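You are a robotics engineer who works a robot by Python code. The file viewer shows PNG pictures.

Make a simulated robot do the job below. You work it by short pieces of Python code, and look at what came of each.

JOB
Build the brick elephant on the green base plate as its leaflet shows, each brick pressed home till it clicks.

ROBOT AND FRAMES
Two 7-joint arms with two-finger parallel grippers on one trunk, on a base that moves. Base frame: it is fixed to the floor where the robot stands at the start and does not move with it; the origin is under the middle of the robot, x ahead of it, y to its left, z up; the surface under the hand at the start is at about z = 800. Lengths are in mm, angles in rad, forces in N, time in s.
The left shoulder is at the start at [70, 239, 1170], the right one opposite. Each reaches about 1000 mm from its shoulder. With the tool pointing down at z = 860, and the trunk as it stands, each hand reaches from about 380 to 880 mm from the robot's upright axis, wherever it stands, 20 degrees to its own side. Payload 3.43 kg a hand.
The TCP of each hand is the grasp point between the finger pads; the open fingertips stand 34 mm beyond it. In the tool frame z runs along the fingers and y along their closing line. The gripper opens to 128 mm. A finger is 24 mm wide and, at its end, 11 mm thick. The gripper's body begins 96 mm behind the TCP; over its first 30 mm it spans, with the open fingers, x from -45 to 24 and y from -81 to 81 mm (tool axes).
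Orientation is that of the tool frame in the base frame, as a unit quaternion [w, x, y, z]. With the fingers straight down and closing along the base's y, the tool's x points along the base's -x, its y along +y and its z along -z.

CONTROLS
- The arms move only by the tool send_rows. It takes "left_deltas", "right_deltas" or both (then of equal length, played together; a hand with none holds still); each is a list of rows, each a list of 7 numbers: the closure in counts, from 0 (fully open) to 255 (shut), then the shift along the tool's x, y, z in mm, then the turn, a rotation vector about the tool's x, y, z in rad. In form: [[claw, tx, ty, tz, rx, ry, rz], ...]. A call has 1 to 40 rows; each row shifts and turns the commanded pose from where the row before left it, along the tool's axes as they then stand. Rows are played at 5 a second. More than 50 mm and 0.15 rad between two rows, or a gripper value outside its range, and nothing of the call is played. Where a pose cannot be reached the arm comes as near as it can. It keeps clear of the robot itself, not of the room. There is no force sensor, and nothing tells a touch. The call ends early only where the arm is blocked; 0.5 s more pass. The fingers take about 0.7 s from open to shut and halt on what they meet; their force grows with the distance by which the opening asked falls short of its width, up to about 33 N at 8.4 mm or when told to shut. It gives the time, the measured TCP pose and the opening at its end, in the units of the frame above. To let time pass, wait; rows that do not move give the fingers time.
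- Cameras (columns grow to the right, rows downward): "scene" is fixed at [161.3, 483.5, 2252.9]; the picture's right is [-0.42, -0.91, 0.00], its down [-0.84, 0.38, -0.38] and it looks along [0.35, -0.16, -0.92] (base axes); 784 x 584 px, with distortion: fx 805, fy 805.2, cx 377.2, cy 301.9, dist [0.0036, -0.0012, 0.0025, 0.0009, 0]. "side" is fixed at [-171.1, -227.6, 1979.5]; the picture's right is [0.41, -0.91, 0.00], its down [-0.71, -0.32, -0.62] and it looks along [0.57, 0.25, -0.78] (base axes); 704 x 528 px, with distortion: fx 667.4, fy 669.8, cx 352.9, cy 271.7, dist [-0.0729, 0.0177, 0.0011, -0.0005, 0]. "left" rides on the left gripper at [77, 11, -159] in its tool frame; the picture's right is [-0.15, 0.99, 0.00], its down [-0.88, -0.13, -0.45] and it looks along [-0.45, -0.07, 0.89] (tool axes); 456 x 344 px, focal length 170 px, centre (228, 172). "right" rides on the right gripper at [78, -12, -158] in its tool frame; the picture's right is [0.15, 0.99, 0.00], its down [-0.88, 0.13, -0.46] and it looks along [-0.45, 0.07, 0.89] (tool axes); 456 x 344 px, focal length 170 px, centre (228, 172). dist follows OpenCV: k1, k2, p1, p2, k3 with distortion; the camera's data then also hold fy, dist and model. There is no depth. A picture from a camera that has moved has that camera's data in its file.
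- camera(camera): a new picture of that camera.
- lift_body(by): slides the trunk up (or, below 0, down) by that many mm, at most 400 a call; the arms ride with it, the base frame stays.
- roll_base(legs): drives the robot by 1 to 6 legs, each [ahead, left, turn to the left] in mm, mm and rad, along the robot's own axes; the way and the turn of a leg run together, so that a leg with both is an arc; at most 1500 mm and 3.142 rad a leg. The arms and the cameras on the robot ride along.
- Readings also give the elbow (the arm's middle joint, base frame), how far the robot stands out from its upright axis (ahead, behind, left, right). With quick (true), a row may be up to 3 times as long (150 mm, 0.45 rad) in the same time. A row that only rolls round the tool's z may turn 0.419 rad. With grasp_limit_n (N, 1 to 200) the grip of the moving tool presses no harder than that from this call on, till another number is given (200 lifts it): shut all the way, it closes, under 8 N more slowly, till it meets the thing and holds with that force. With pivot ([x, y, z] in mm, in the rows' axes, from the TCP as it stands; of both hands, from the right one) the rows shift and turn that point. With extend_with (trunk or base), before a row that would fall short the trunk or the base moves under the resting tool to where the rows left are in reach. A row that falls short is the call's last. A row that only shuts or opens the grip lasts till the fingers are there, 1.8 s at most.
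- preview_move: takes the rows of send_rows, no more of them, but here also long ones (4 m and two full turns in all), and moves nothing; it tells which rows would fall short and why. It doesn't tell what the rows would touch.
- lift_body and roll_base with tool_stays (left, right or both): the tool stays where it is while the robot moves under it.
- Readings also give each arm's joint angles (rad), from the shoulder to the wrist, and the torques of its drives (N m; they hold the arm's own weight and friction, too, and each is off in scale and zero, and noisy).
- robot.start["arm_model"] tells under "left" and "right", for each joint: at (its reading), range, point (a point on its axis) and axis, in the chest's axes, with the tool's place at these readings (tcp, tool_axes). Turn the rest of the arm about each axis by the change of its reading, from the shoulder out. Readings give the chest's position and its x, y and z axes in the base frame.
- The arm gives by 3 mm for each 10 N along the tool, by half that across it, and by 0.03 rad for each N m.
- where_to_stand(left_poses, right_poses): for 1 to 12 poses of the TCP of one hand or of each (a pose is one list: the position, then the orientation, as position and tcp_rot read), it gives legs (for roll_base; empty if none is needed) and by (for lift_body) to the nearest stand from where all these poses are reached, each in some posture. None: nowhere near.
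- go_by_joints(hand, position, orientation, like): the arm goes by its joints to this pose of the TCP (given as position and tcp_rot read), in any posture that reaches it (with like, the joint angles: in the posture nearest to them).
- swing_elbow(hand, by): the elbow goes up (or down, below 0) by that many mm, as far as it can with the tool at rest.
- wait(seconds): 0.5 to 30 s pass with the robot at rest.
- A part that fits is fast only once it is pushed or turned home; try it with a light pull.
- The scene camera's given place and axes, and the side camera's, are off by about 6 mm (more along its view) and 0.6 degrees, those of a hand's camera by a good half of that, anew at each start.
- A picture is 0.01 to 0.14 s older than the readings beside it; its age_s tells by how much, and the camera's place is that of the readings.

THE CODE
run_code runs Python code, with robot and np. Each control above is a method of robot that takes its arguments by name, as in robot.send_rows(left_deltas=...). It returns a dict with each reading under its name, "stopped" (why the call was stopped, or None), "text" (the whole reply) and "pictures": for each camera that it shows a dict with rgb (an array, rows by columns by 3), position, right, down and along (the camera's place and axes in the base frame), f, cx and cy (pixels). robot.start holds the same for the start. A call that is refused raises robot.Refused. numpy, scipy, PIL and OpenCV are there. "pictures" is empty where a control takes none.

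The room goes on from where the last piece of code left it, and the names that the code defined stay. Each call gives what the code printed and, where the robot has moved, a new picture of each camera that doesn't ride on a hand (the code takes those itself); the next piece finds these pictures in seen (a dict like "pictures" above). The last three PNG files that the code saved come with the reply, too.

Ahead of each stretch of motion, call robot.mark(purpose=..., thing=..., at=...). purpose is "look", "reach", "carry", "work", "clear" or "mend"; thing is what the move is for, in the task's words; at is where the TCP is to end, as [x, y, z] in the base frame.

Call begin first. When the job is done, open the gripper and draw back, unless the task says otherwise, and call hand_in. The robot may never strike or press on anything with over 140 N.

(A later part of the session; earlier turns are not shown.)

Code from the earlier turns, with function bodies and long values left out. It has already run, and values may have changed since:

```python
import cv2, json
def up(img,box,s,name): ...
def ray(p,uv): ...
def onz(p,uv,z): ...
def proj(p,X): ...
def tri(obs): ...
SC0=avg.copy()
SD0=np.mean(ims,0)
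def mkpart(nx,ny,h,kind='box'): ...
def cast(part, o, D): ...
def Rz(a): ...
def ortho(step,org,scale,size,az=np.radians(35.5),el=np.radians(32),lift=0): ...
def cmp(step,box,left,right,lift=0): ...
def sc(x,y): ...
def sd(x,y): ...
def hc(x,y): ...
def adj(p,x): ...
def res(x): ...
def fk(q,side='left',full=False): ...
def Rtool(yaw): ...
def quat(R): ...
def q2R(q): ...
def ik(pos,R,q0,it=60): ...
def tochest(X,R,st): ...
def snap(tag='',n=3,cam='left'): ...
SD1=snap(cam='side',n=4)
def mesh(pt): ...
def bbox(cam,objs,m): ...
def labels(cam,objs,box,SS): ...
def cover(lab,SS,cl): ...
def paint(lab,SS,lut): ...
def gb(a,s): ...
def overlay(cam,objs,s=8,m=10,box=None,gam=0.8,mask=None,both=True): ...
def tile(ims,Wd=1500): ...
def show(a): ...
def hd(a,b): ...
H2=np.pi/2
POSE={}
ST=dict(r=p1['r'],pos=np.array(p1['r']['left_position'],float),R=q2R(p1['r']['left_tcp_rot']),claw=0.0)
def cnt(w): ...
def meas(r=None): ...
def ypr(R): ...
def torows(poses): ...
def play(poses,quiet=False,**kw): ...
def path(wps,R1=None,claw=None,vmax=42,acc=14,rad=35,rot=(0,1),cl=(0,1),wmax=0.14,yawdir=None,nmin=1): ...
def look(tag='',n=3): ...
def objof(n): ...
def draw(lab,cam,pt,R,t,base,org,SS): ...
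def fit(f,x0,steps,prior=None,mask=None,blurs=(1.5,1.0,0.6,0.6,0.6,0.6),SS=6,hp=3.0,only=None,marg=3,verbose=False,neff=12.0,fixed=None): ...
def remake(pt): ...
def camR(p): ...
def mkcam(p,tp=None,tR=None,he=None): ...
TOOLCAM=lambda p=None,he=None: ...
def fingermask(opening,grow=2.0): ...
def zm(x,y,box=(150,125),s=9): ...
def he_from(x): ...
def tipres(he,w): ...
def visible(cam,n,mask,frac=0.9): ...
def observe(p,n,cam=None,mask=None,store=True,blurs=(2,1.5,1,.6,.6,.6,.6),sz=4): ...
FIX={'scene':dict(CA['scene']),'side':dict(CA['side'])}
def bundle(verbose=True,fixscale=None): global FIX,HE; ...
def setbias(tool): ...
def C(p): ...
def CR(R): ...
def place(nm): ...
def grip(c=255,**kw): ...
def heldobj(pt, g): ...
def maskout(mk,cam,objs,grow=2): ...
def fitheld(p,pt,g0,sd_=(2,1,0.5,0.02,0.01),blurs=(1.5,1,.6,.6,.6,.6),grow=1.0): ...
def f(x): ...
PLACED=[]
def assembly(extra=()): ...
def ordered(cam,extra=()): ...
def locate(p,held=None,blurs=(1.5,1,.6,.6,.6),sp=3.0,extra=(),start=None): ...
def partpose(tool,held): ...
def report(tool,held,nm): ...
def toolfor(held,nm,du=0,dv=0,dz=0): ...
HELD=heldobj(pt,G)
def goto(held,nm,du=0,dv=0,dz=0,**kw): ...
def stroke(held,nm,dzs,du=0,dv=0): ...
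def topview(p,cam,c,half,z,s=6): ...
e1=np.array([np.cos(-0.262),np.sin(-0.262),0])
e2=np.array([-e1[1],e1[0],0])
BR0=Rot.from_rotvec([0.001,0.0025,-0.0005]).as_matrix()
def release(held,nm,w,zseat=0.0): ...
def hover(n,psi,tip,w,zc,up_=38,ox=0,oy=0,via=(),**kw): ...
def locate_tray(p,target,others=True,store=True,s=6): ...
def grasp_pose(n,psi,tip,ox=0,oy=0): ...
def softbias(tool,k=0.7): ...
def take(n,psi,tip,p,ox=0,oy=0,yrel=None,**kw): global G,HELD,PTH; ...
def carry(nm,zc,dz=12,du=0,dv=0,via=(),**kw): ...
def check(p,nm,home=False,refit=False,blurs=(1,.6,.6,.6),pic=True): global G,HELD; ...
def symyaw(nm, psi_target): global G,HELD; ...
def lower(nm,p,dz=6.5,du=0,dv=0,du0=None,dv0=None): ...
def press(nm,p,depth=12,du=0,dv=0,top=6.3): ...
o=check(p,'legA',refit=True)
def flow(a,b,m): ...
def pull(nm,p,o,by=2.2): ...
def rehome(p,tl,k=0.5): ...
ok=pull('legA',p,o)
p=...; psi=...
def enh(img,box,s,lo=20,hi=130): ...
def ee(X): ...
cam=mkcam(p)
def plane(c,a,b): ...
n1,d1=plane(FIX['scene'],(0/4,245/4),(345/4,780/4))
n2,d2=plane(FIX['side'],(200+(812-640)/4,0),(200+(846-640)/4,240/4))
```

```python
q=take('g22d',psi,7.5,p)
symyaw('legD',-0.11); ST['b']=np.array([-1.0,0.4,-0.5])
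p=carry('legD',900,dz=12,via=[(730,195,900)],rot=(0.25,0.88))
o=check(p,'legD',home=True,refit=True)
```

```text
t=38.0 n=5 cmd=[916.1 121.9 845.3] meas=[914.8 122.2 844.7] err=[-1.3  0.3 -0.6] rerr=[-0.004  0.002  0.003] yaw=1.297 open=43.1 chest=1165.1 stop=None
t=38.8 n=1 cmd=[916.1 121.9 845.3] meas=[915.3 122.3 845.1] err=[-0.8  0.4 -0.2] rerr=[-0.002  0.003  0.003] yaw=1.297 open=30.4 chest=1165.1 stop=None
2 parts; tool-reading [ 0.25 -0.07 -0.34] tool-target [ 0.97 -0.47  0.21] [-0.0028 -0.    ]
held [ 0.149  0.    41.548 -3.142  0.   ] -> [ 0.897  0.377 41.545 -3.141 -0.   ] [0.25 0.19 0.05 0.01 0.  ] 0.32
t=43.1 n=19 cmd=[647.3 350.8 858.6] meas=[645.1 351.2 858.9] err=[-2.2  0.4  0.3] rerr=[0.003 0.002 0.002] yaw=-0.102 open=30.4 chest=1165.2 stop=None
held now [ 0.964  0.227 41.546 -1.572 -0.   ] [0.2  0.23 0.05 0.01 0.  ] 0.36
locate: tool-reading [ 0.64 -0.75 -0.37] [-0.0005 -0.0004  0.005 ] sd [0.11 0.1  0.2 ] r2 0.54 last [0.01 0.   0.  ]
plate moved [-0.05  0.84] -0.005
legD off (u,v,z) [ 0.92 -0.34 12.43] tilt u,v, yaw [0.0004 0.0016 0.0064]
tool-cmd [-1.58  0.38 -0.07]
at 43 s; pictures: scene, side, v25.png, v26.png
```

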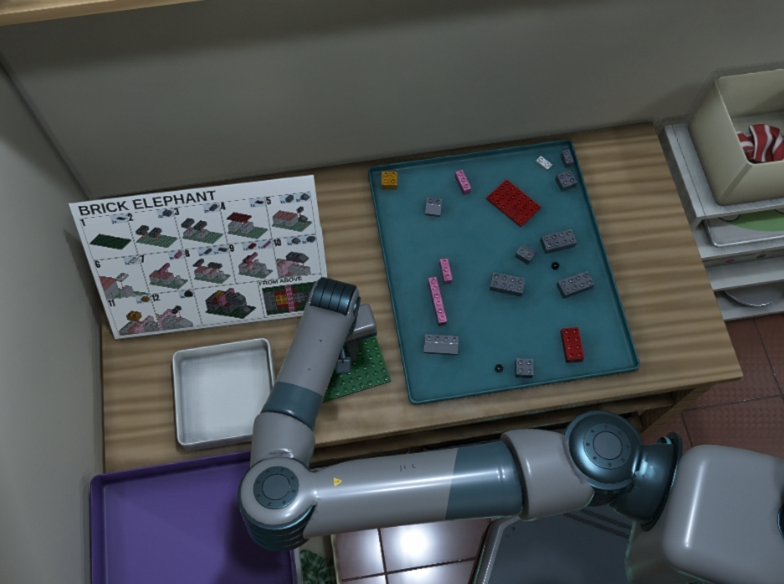

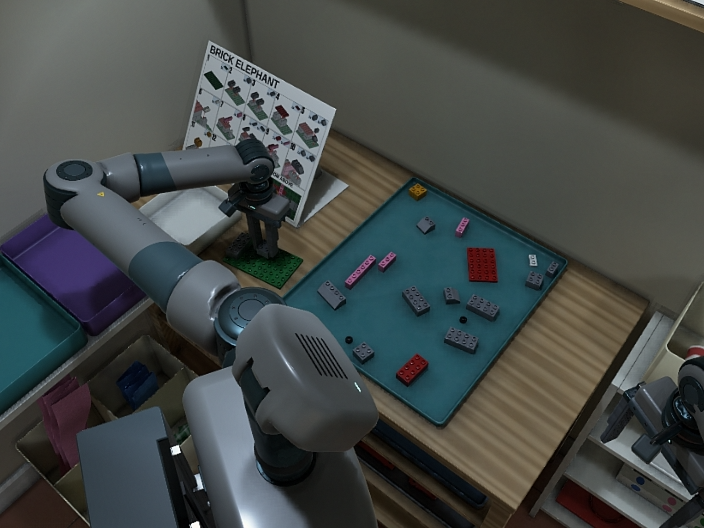

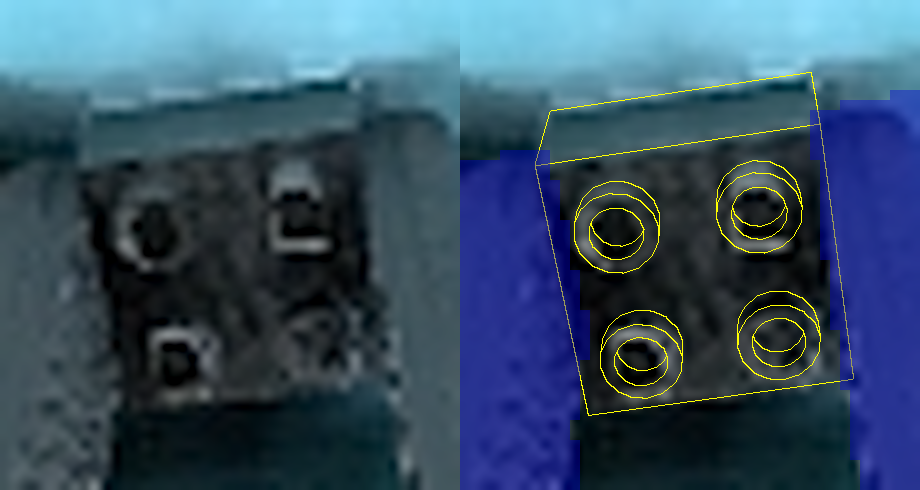

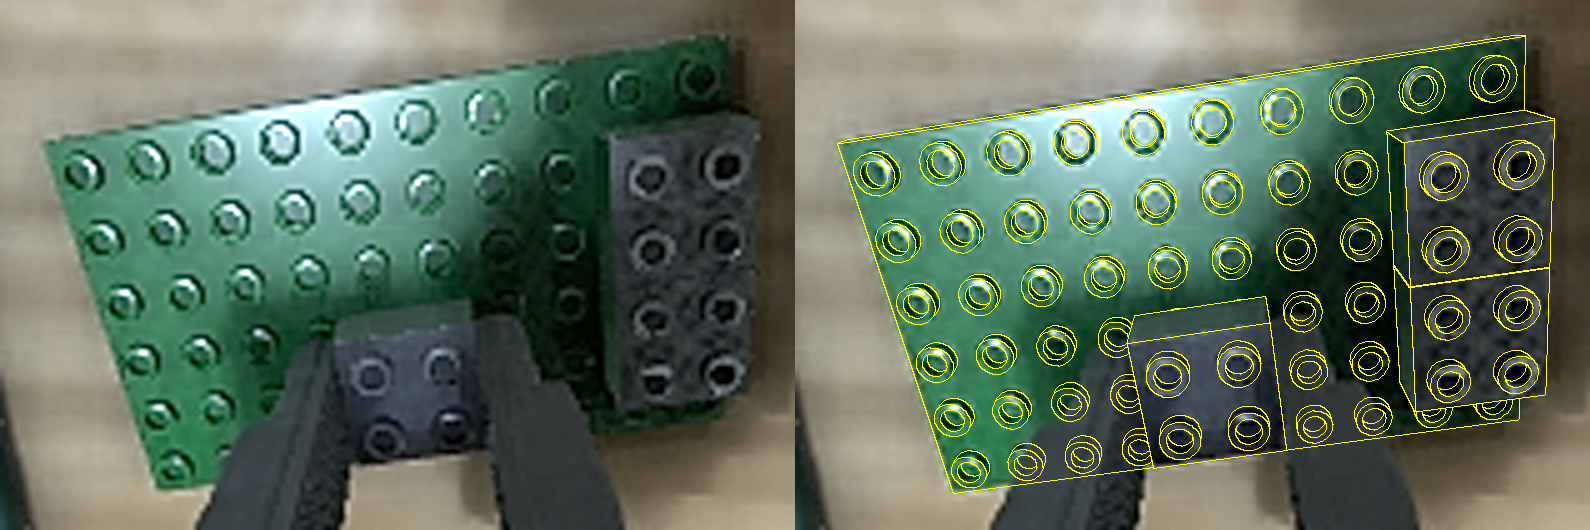

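```python
def seat(nm,p,depth=12,du=0,dv=0,du0=None,dv0=None,tol=2.2,dz=6.5):
    p=lower(nm,p,dz,du,dv,du0,dv0); o=check(p,nm,pic=False)
    if np.abs(o[0][:2]).max()>tol: print('too far off'); return p,None
    p=press(nm,p,depth); o=check(p,nm,refit=True); return p,o
p,o=seat('legD',p)
```

```text
t=44.1 n=3 cmd=[647.7 351.8 852.7] meas=[644.8 351.8 852.1] err=[-2.9  0.  -0.6] rerr=[ 0.003  0.002 -0.001] yaw=-0.110 open=30.4 chest=1165.2 stop=None
locate: tool-reading [1.68 0.43 0.04] [-0.0006 -0.      0.0002] sd [0.09 0.09 0.18] r2 0.56 last [ 0.02  0.01 -0.03]
legD off (u,v,z) [-0.16  0.34  6.05] tilt u,v, yaw [ 0.      0.0014 -0.0015]
tool-cmd [-1.17  0.44 -0.57]
t=46.1 n=8 cmd=[647.3 351.7 834.7] meas=[644.4 351.8 845.8] err=[-2.9  0.1 11.1] rerr=[ 0.003  0.002 -0.002] yaw=-0.110 open=30.4 chest=1168.3 stop=None
[-5.63, -0.54, 2.18, 0.46, 0.6, 0.48, 0.06]
held now [ 0.967  0.159 41.545 -1.572 -0.   ] [0.17 0.19 0.05 0.01 0.  ] 0.4
locate: tool-reading [ 1.82  0.36 -0.36] [-0.0003  0.      0.0038] sd [0.09 0.08 0.17] r2 0.56 last [ 0.01  0.   -0.01]
legD off (u,v,z) [-0.01  0.09 -0.66] tilt u,v, yaw [0.0002 0.0017 0.0022]
tool-cmd [-1.09  0.44 10.77]
at 46 s; pictures: scene, side, v27.png
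```

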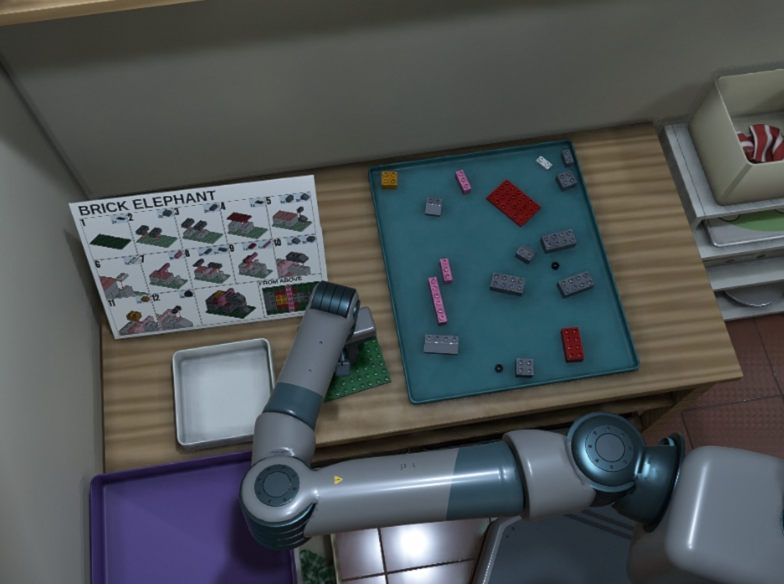

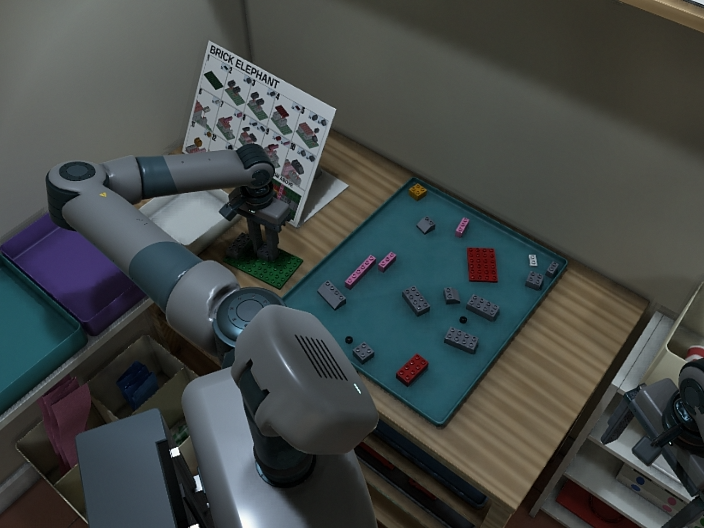

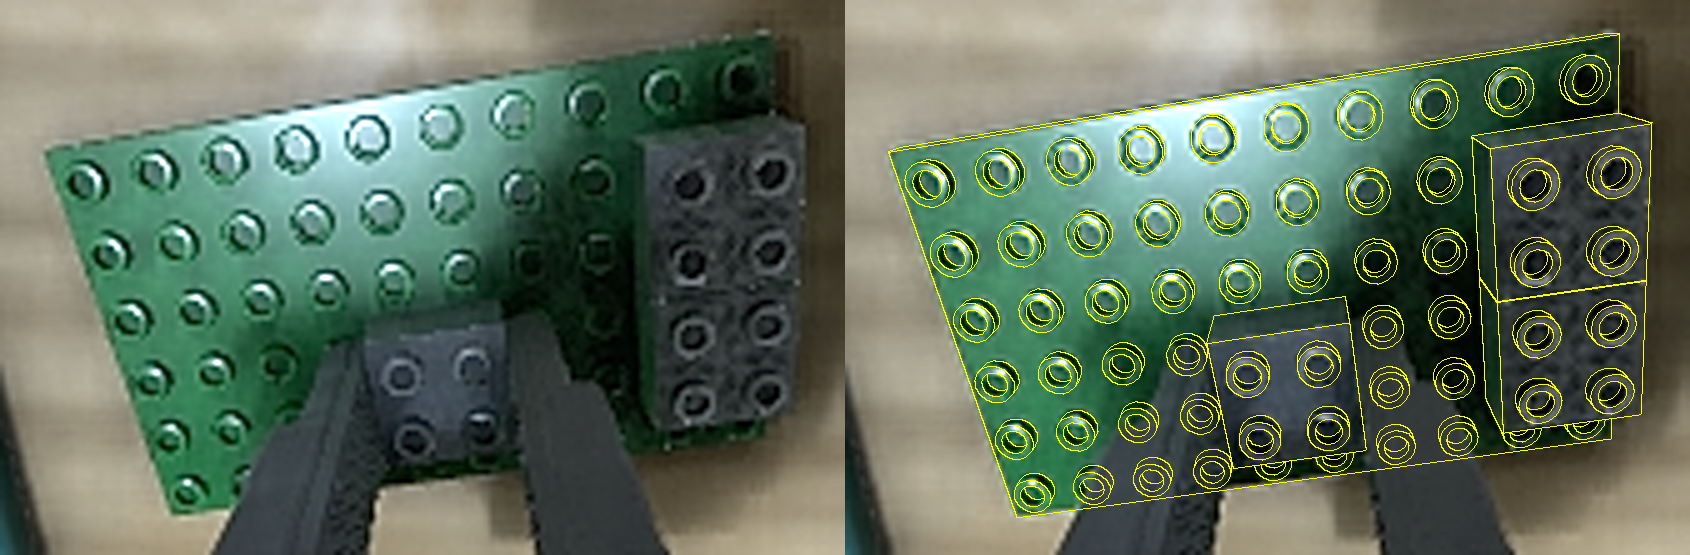

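```python
B0=np.array([-1.2,0.4,-0.5])
def finish(nm,p,o,w,by=2.2):
    ok=pull(nm,p,o,by)
    if ok:
        PLACED.append(nm); release(HELD,nm,w,o[0][2]); ST['b']=B0.copy(); ST['bR']=BR0
    return ok
if finish('legD',p,o,43):
    psi=POSE['g22e'][3]
    p=hover('g22e',psi,7.5,42,900)
    locate_tray(p,'g22e'); show(enh(p['img'],(0,0,456,344),3,0,150))
```

```text
t=47.2 n=3 cmd=[647.3 351.7 848.2] meas=[645.1 352.3 848.2] err=[-2.2  0.6 -0. ] rerr=[ 0.003  0.002 -0.002] yaw=-0.110 open=30.4 chest=1168.6 stop=None
pull: model moved in picture 0.04 (90%: 0.13) px, room 1.86 px [-3.73, 3.06, 8.58, 0.41, 0.03, -0.09, 0.04]
t=48.2 n=3 cmd=[647.3 351.7 845.4] meas=[645.2 352.6 846.2] err=[-2.1  0.9  0.8] rerr=[-0.001 -0.006 -0.002] yaw=-0.110 open=43.5 chest=1168.7 stop=None
t=52.6 n=19 cmd=[ 819.6 -230.4  883.2] meas=[ 818.2 -230.1  884.1] err=[-1.4  0.3  0.9] rerr=[-0.002  0.003  0.001] yaw=-1.622 open=42.6 chest=1161.0 stop=None
g22e 0.51, g24b 0.9, g24c 0.89, white 0.84, redpl 0.67, s22b 0.93, blkB 0.87, 
target resid [0.065 0.177 0.473 0.011]
tool-reading [0.05 0.41 0.09] tool-cmd [-1.35  0.7   0.98] g22e [ 818.262 -230.208  803.283   -1.617] HE [  75.52   13.99 -156.95]
at 53 s; pictures: scene, side, v28.png, v29.png
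```

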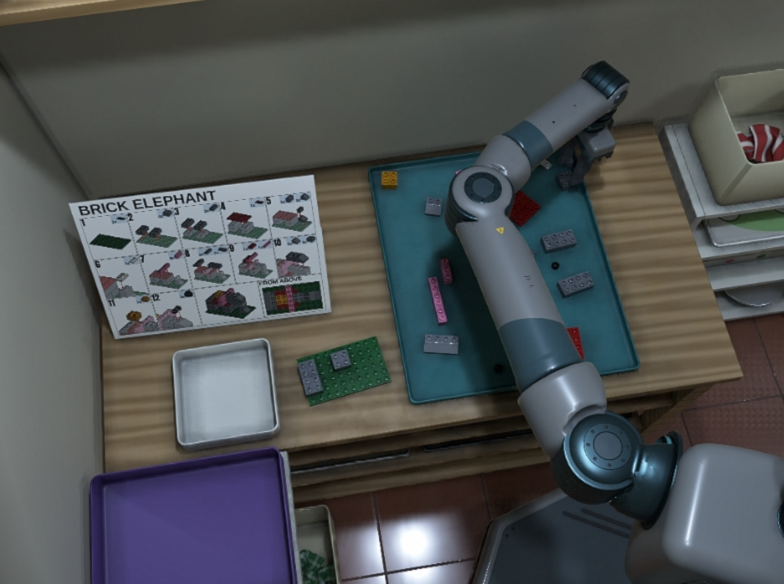

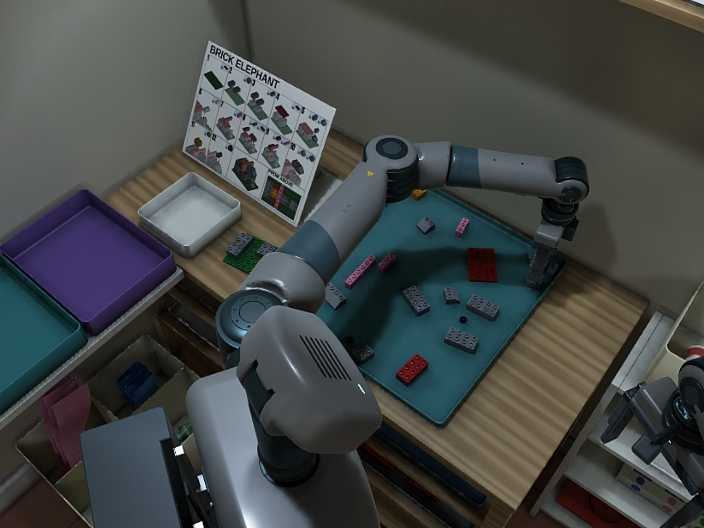

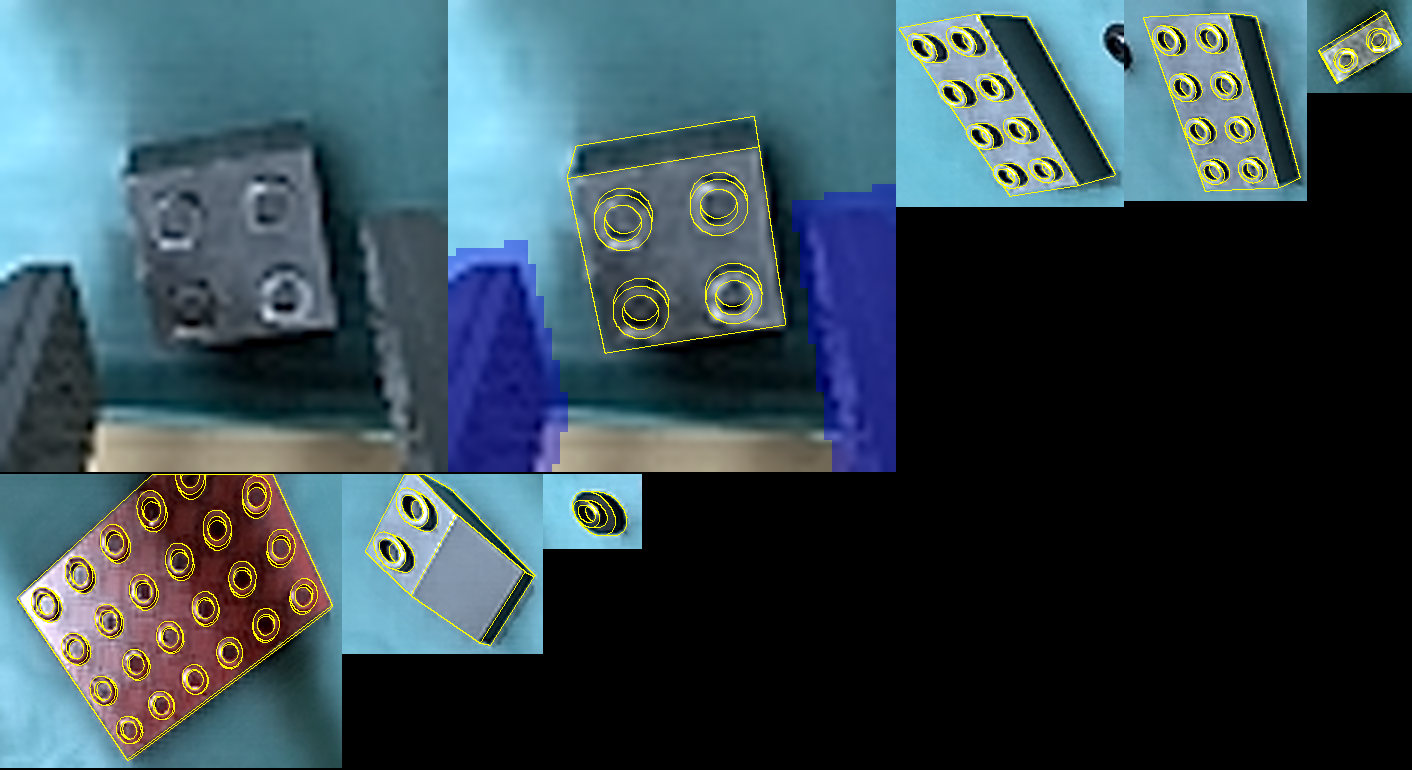

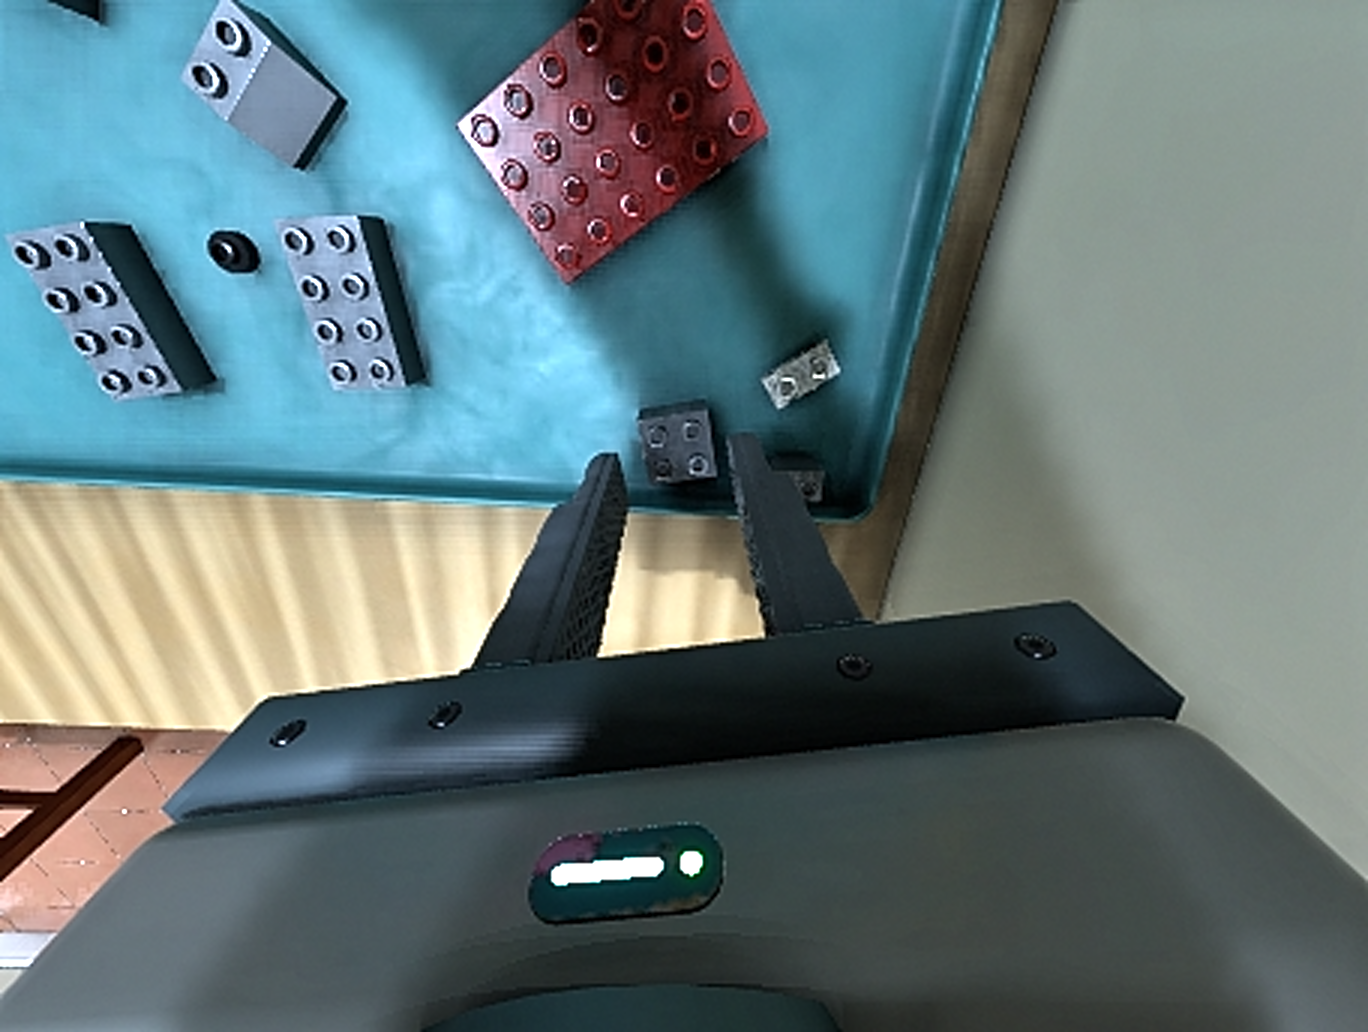

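```python
psi=POSE['g22e'][3]
q=take('g22e',psi,7.5,p)
symyaw('legC',-0.11); ST['b']=B0.copy()
p=carry('legC',900,dz=27,dv=-2.5)
o=check(p,'legC',home=True,refit=True)
```

```text
t=54.1 n=5 cmd=[ 819.6 -230.8  844.2] meas=[ 818.4 -230.7  844.6] err=[-1.2  0.1  0.4] rerr=[-0.001  0.001 -0.005] yaw=-1.622 open=42.6 chest=1161.0 stop=None
t=54.6 n=1 cmd=[ 819.6 -230.8  844.2] meas=[ 818.7 -230.7  844.4] err=[-0.9  0.1  0.2] rerr=[-0.002  0.003 -0.005] yaw=-1.622 open=30.3 chest=1161.0 stop=None
5 parts; tool-reading [-0.23  0.66 -0.35] tool-target [ 0.21  0.17 -0.73] [-0.003   0.0001]
held [ 0.454  0.    40.728 -0.     0.   ] -> [ 0.447  0.03  40.727  0.003 -0.   ] [0.13 0.15 0.05 0.01 0.  ] 0.58
t=59.1 n=20 cmd=[613.6 355.7 872.8] meas=[609.9 356.6 873.3] err=[-3.7  0.9  0.5] rerr=[ 0.001  0.002 -0.003] yaw=-0.114 open=30.3 chest=1169.0 stop=None
held now [ 0.564  0.081 40.727 -1.567  0.   ] [0.19 0.2  0.05 0.01 0.  ] 0.43
locate: tool-reading [ 2.41 -0.08 -0.32] [-0.0001 -0.0001  0.0041] sd [0.16 0.14 0.27] r2 0.61 last [-0.02 -0.    0.02]
plate moved [-1.08 -0.26] -0.0041
legC off (u,v,z) [-0.48 -2.49 27.63] tilt u,v, yaw [ 0.0001 -0.0001  0.0035]
tool-cmd [-2.34  0.66  0.13]
at 59 s; pictures: scene, side, v30.png, v31.png
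```

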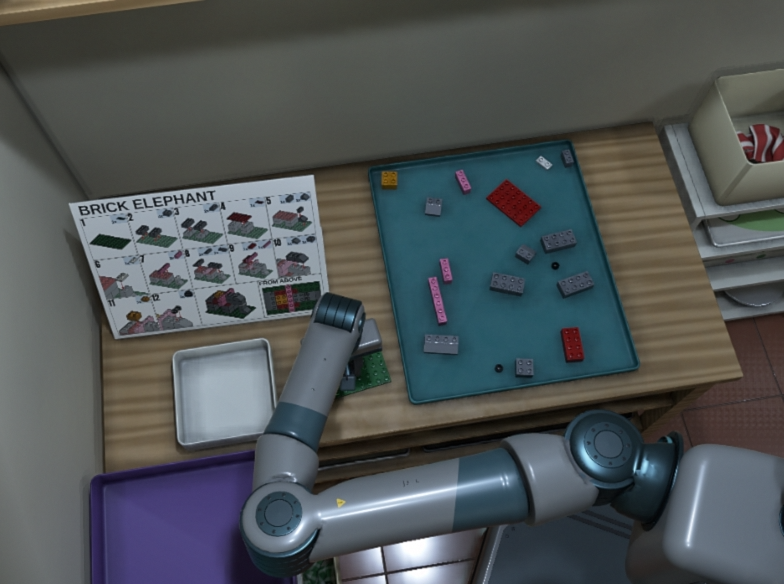

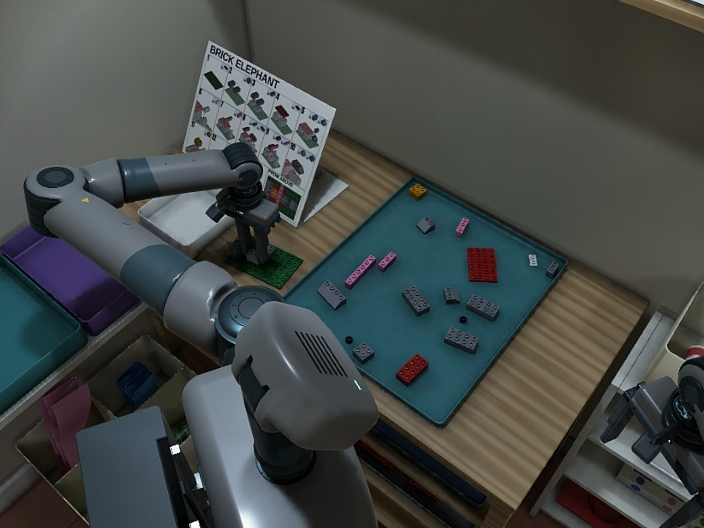

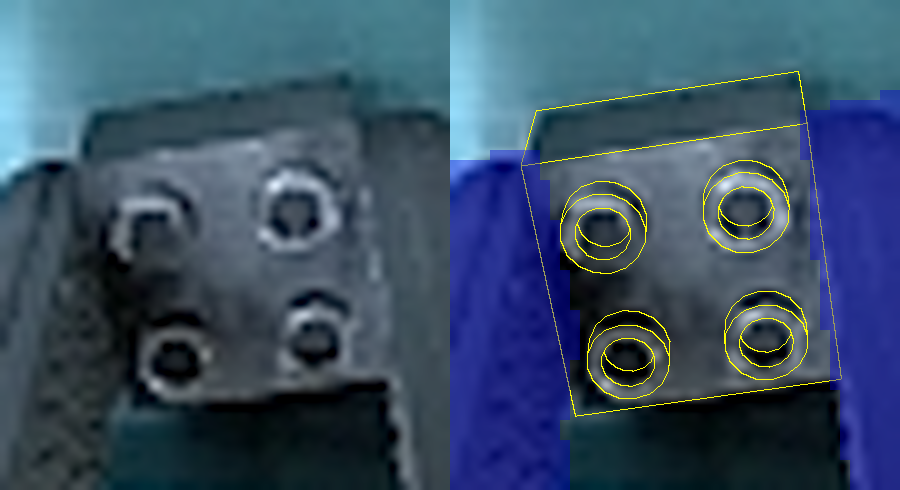

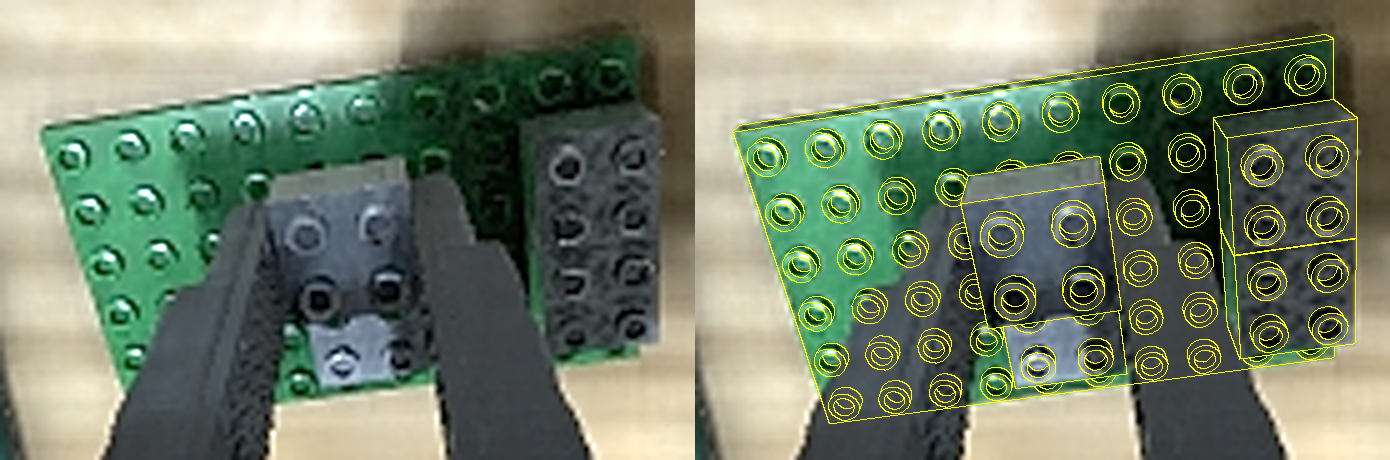

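```python
p,o=seat('legC',p,dv=-0.7,dv0=-2)
```

```text
t=60.6 n=5 cmd=[615.2 355.  851.8] meas=[613.1 354.  851.8] err=[-2.1 -1.   0. ] rerr=[0.001 0.002 0.002] yaw=-0.114 open=30.3 chest=1168.4 stop=None
locate: tool-reading [ 0.47  0.58 -0.09] [-0.0003 -0.0001  0.0009] sd [0.12 0.1  0.21] r2 0.62 last [-0.01  0.    0.  ]
legC off (u,v,z) [1.01 0.03 6.37] tilt u,v, yaw [ 0.0001 -0.0003  0.0044]
tool-cmd [-1.62 -0.44 -0.06]
t=62.6 n=8 cmd=[615.3 356.  833.4] meas=[612.8 355.3 846. ] err=[-2.5 -0.7 12.6] rerr=[0.003 0.    0.005] yaw=-0.114 open=30.3 chest=1169.0 stop=None
[-7.03, -0.42, 0.71, -1.11, -0.2, 0.49, 0.18]
held now [ 0.391  0.149 40.729 -1.565 -0.   ] [0.2  0.18 0.05 0.01 0.  ] 0.35
locate: tool-reading [ 0.89  0.2  -0.38] [-0.0002 -0.0001 -0.0014] sd [0.11 0.1  0.2 ] r2 0.63 last [ 0.03  0.01 -0.05]
legC off (u,v,z) [-0.07 -0.06  0.28] tilt u,v, yaw [0.0021 0.0019 0.004 ]
tool-cmd [-1.6  -0.52 12.21]
at 63 s; pictures: scene, side, v32.png
```

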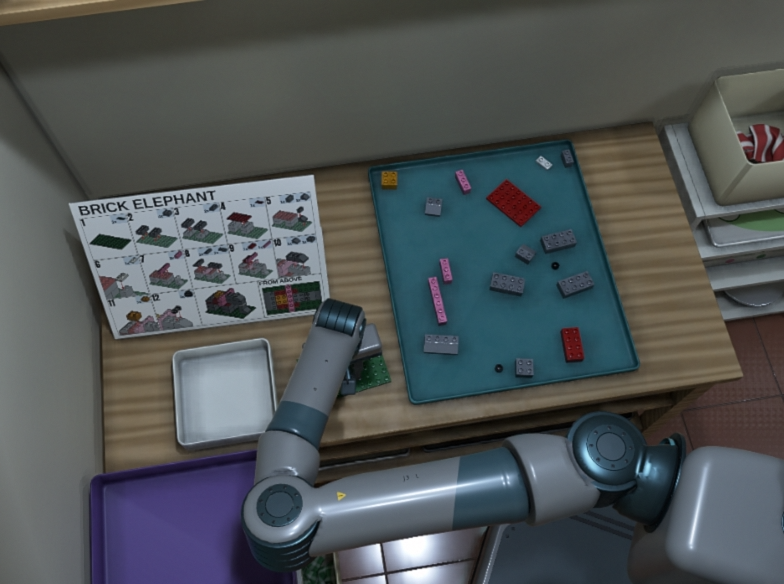

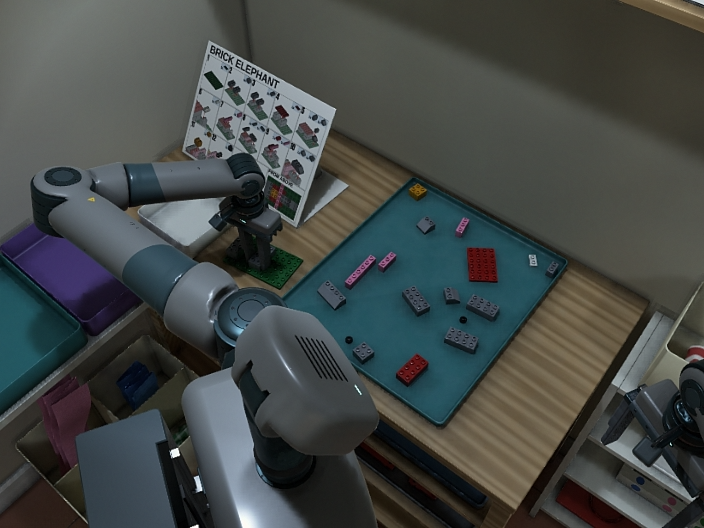

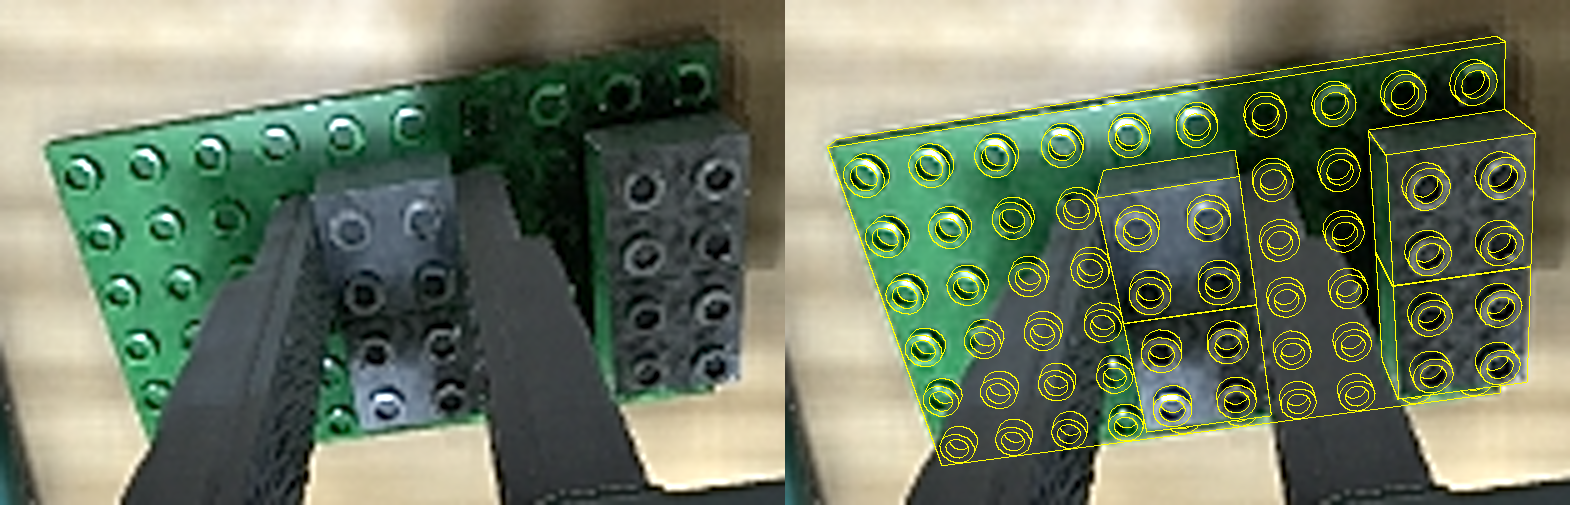

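```python
if finish('legC',p,o,44):
    THING='grey 2x4 brick'
    psi=POSE['g24a'][3]+H2
    p=hover('g24a',psi,5,46,895)
    locate_tray(p,'g24a')
```

```text
t=63.7 n=3 cmd=[615.3 356.  847.9] meas=[612.6 355.1 848.3] err=[-2.7 -0.9  0.4] rerr=[0.001 0.005 0.005] yaw=-0.114 open=30.3 chest=1167.7 stop=None
pull: model moved in picture 0.08 (90%: 0.21) px, room 1.21 px [-4.78, 3.82, 8.5, 0.18, -0.14, -0.1, 0.08]
t=64.7 n=3 cmd=[615.3 356.  845.1] meas=[612.4 356.1 845. ] err=[-2.9  0.1 -0.1] rerr=[-0.001 -0.001  0.001] yaw=-0.118 open=44.3 chest=1171.2 stop=None
t=67.9 n=13 cmd=[659.7  -9.3 880.8] meas=[657.6  -8.7 880.6] err=[-2.1  0.6 -0.2] rerr=[-0.003  0.001  0.003] yaw=0.931 open=45.3 chest=1167.5 stop=None
g22a 0.9, g24a 0.56, g24b 0.85, g24c 0.9, redpl 0.9, s22b 0.64, blkA 0.88, blkB 0.87, 
target resid [-0.173 -0.298  0.32   0.002]
tool-reading [ 0.11 -0.43  0.21] tool-cmd [-2.02  0.2  -0.02] g24a [658.438  -9.001 803.384  -0.642] HE [  75.65   14.   -157.09]
at 68 s; pictures: scene, side, v33.png
```

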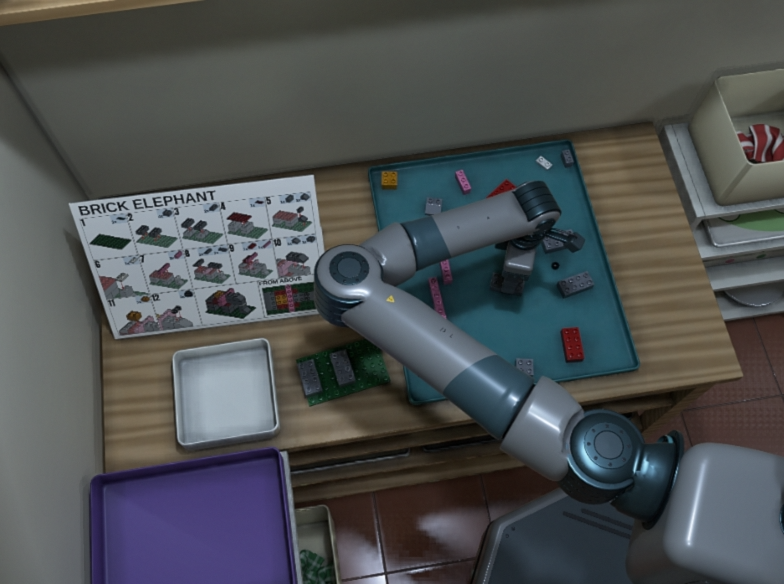

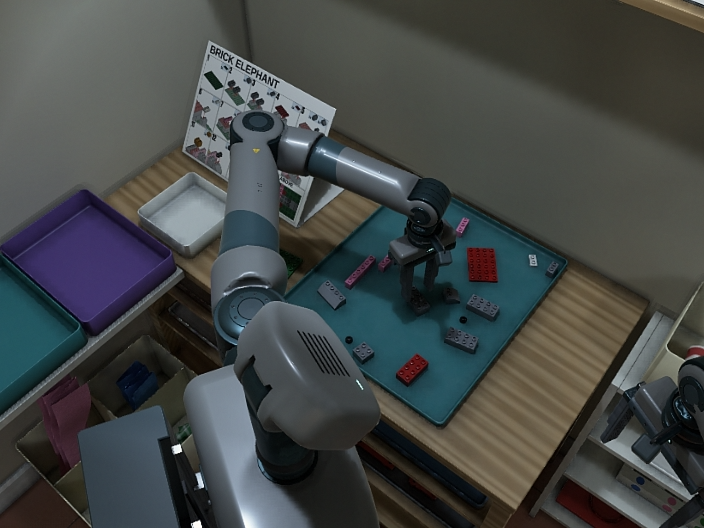

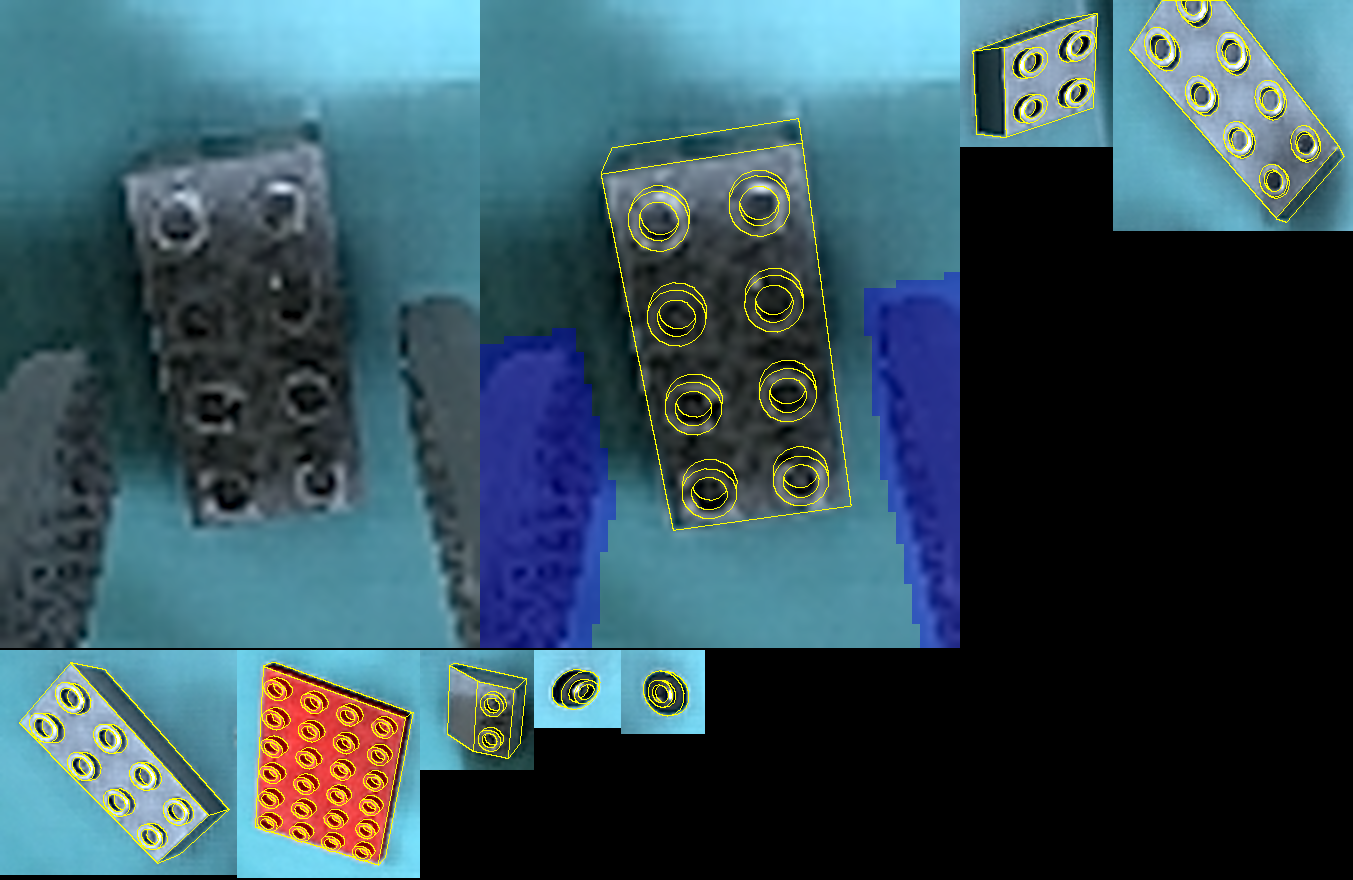

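```python
B0=np.array([-1.6,0.3,-0.2])
psi=POSE['g24a'][3]+H2
q=take('g24a',psi,5,p)
symyaw('hipR',-0.11); ST['b']=B0.copy()
p=carry('hipR',905,dz=12)
o=check(p,'hipR',home=True,refit=True)
```

```text
t=69.3 n=5 cmd=[660.2  -9.3 842.5] meas=[660.1 -10.  843.8] err=[-0.1 -0.7  1.3] rerr=[-0.003  0.     0.001] yaw=0.929 open=45.3 chest=1167.5 stop=None
t=69.9 n=1 cmd=[660.2  -9.3 842.5] meas=[660.1 -10.3 843.7] err=[-0.1 -1.   1.2] rerr=[-0.002  0.001  0.001] yaw=0.929 open=30.3 chest=1167.6 stop=None
6 parts; tool-reading [-0.11  0.32 -0.08] tool-target [ 1.56 -0.98  1.24] [-0.0018 -0.0009]
held [-0.158  0.    40.257 -1.571  0.   ] -> [-0.75   0.116 40.255 -1.573 -0.001] [0.14 0.13 0.05 0.01 0.  ] 0.46
t=74.3 n=15 cmd=[639.7 416.9 876.3] meas=[636.6 416.7 877.9] err=[-3.1 -0.2  1.6] rerr=[ 0.001 -0.001  0.001] yaw=-0.110 open=30.3 chest=1167.2 stop=None
held now [-0.733  0.064 40.256 -1.572 -0.001] [0.18 0.18 0.05 0.01 0.  ] 0.23
locate: tool-reading [ 0.64 -1.48  0.08] [ 0.0003  0.0001 -0.0043] sd [0.14 0.13 0.25] r2 0.74 last [0.01 0.03 0.05]
plate moved [0.7  1.73] 0.0043
hipR off (u,v,z) [ 2.07 -0.55 13.85] tilt u,v, yaw [ 0.0027  0.0004 -0.0015]
tool-cmd [-2.07  0.12  1.65]
at 74 s; pictures: scene, side, v34.png, v35.png
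```

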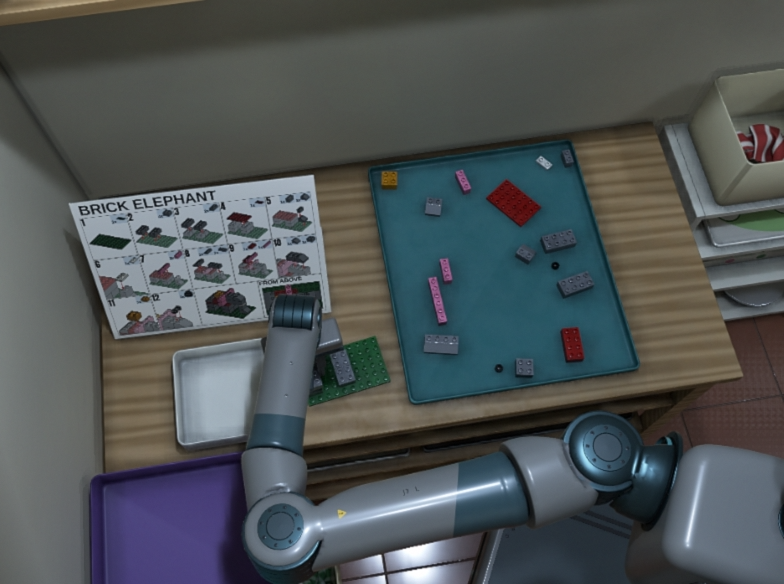

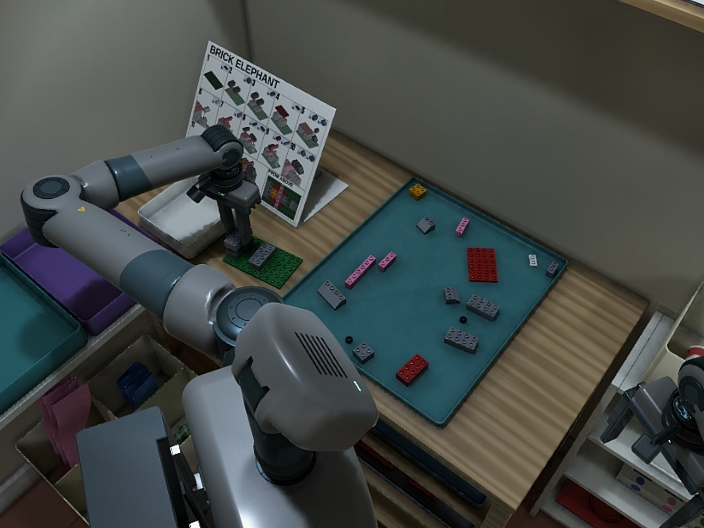

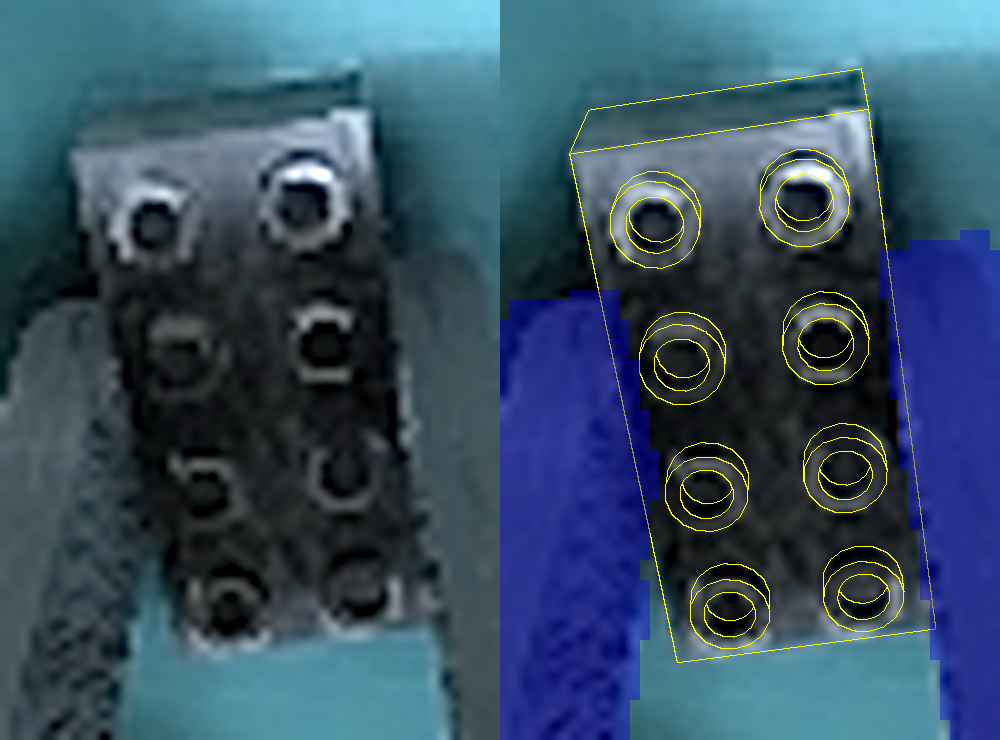

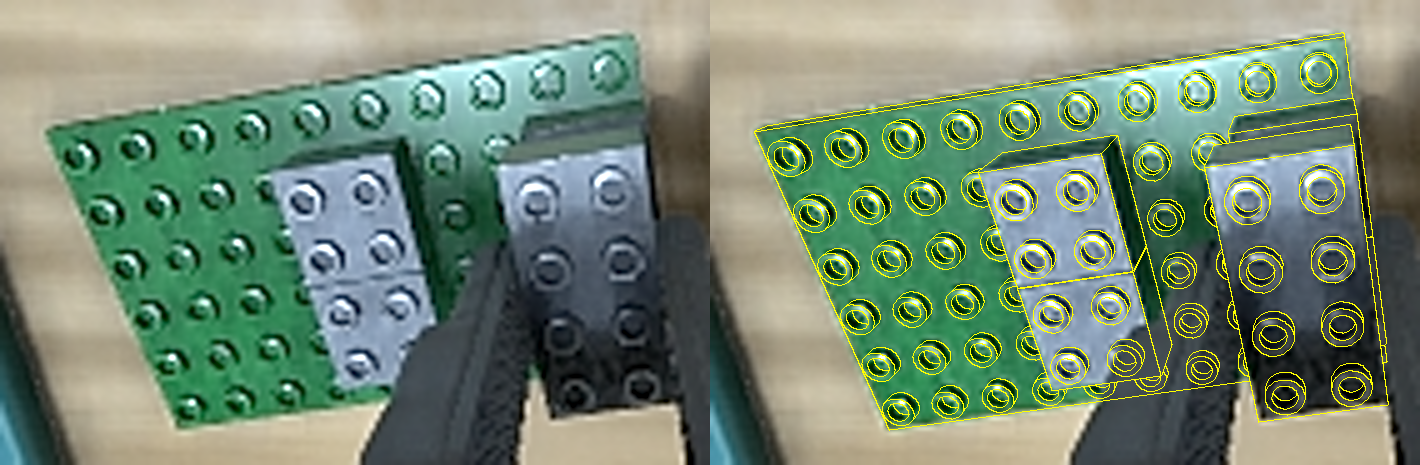

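```python
p,o=seat('hipR',p,depth=14)
```

```text
t=75.3 n=3 cmd=[640.6 418.8 869.2] meas=[637.5 418.3 869.2] err=[-3.1 -0.5  0. ] rerr=[ 0.001 -0.001 -0.001] yaw=-0.110 open=30.3 chest=1167.2 stop=None
locate: tool-reading [1.45 0.72 0.96] [-0.0005 -0.0001  0.0002] sd [0.13 0.12 0.23] r2 0.74 last [ 0.01 -0.    0.06]
hipR off (u,v,z) [-0.06  0.51  6.02] tilt u,v, yaw [ 0.0029 -0.0004 -0.0014]
tool-cmd [-1.62  0.17  0.99]
t=77.5 n=9 cmd=[640.2 418.8 849.1] meas=[638.3 418.9 864.4] err=[-1.9  0.1 15.3] rerr=[ 0.005 -0.003  0.002] yaw=-0.106 open=30.3 chest=1166.3 stop=None
[-6.92, -0.86, -0.54, 1.06, 0.93, 0.82, 0.32]
held now [-0.713  0.074 40.256 -1.571 -0.001] [0.17 0.17 0.05 0.01 0.  ] 0.27
locate: tool-reading [0.01 0.08 0.43] [-0.0003  0.0004  0.001 ] sd [0.12 0.12 0.21] r2 0.76 last [-0.01  0.01  0.05]
hipR off (u,v,z) [-0.14 -0.05  0.69] tilt u,v, yaw [0.0041 0.0039 0.0039]
tool-cmd [-1.86  0.17 15.68]
at 77 s; pictures: scene, side, v36.png
```

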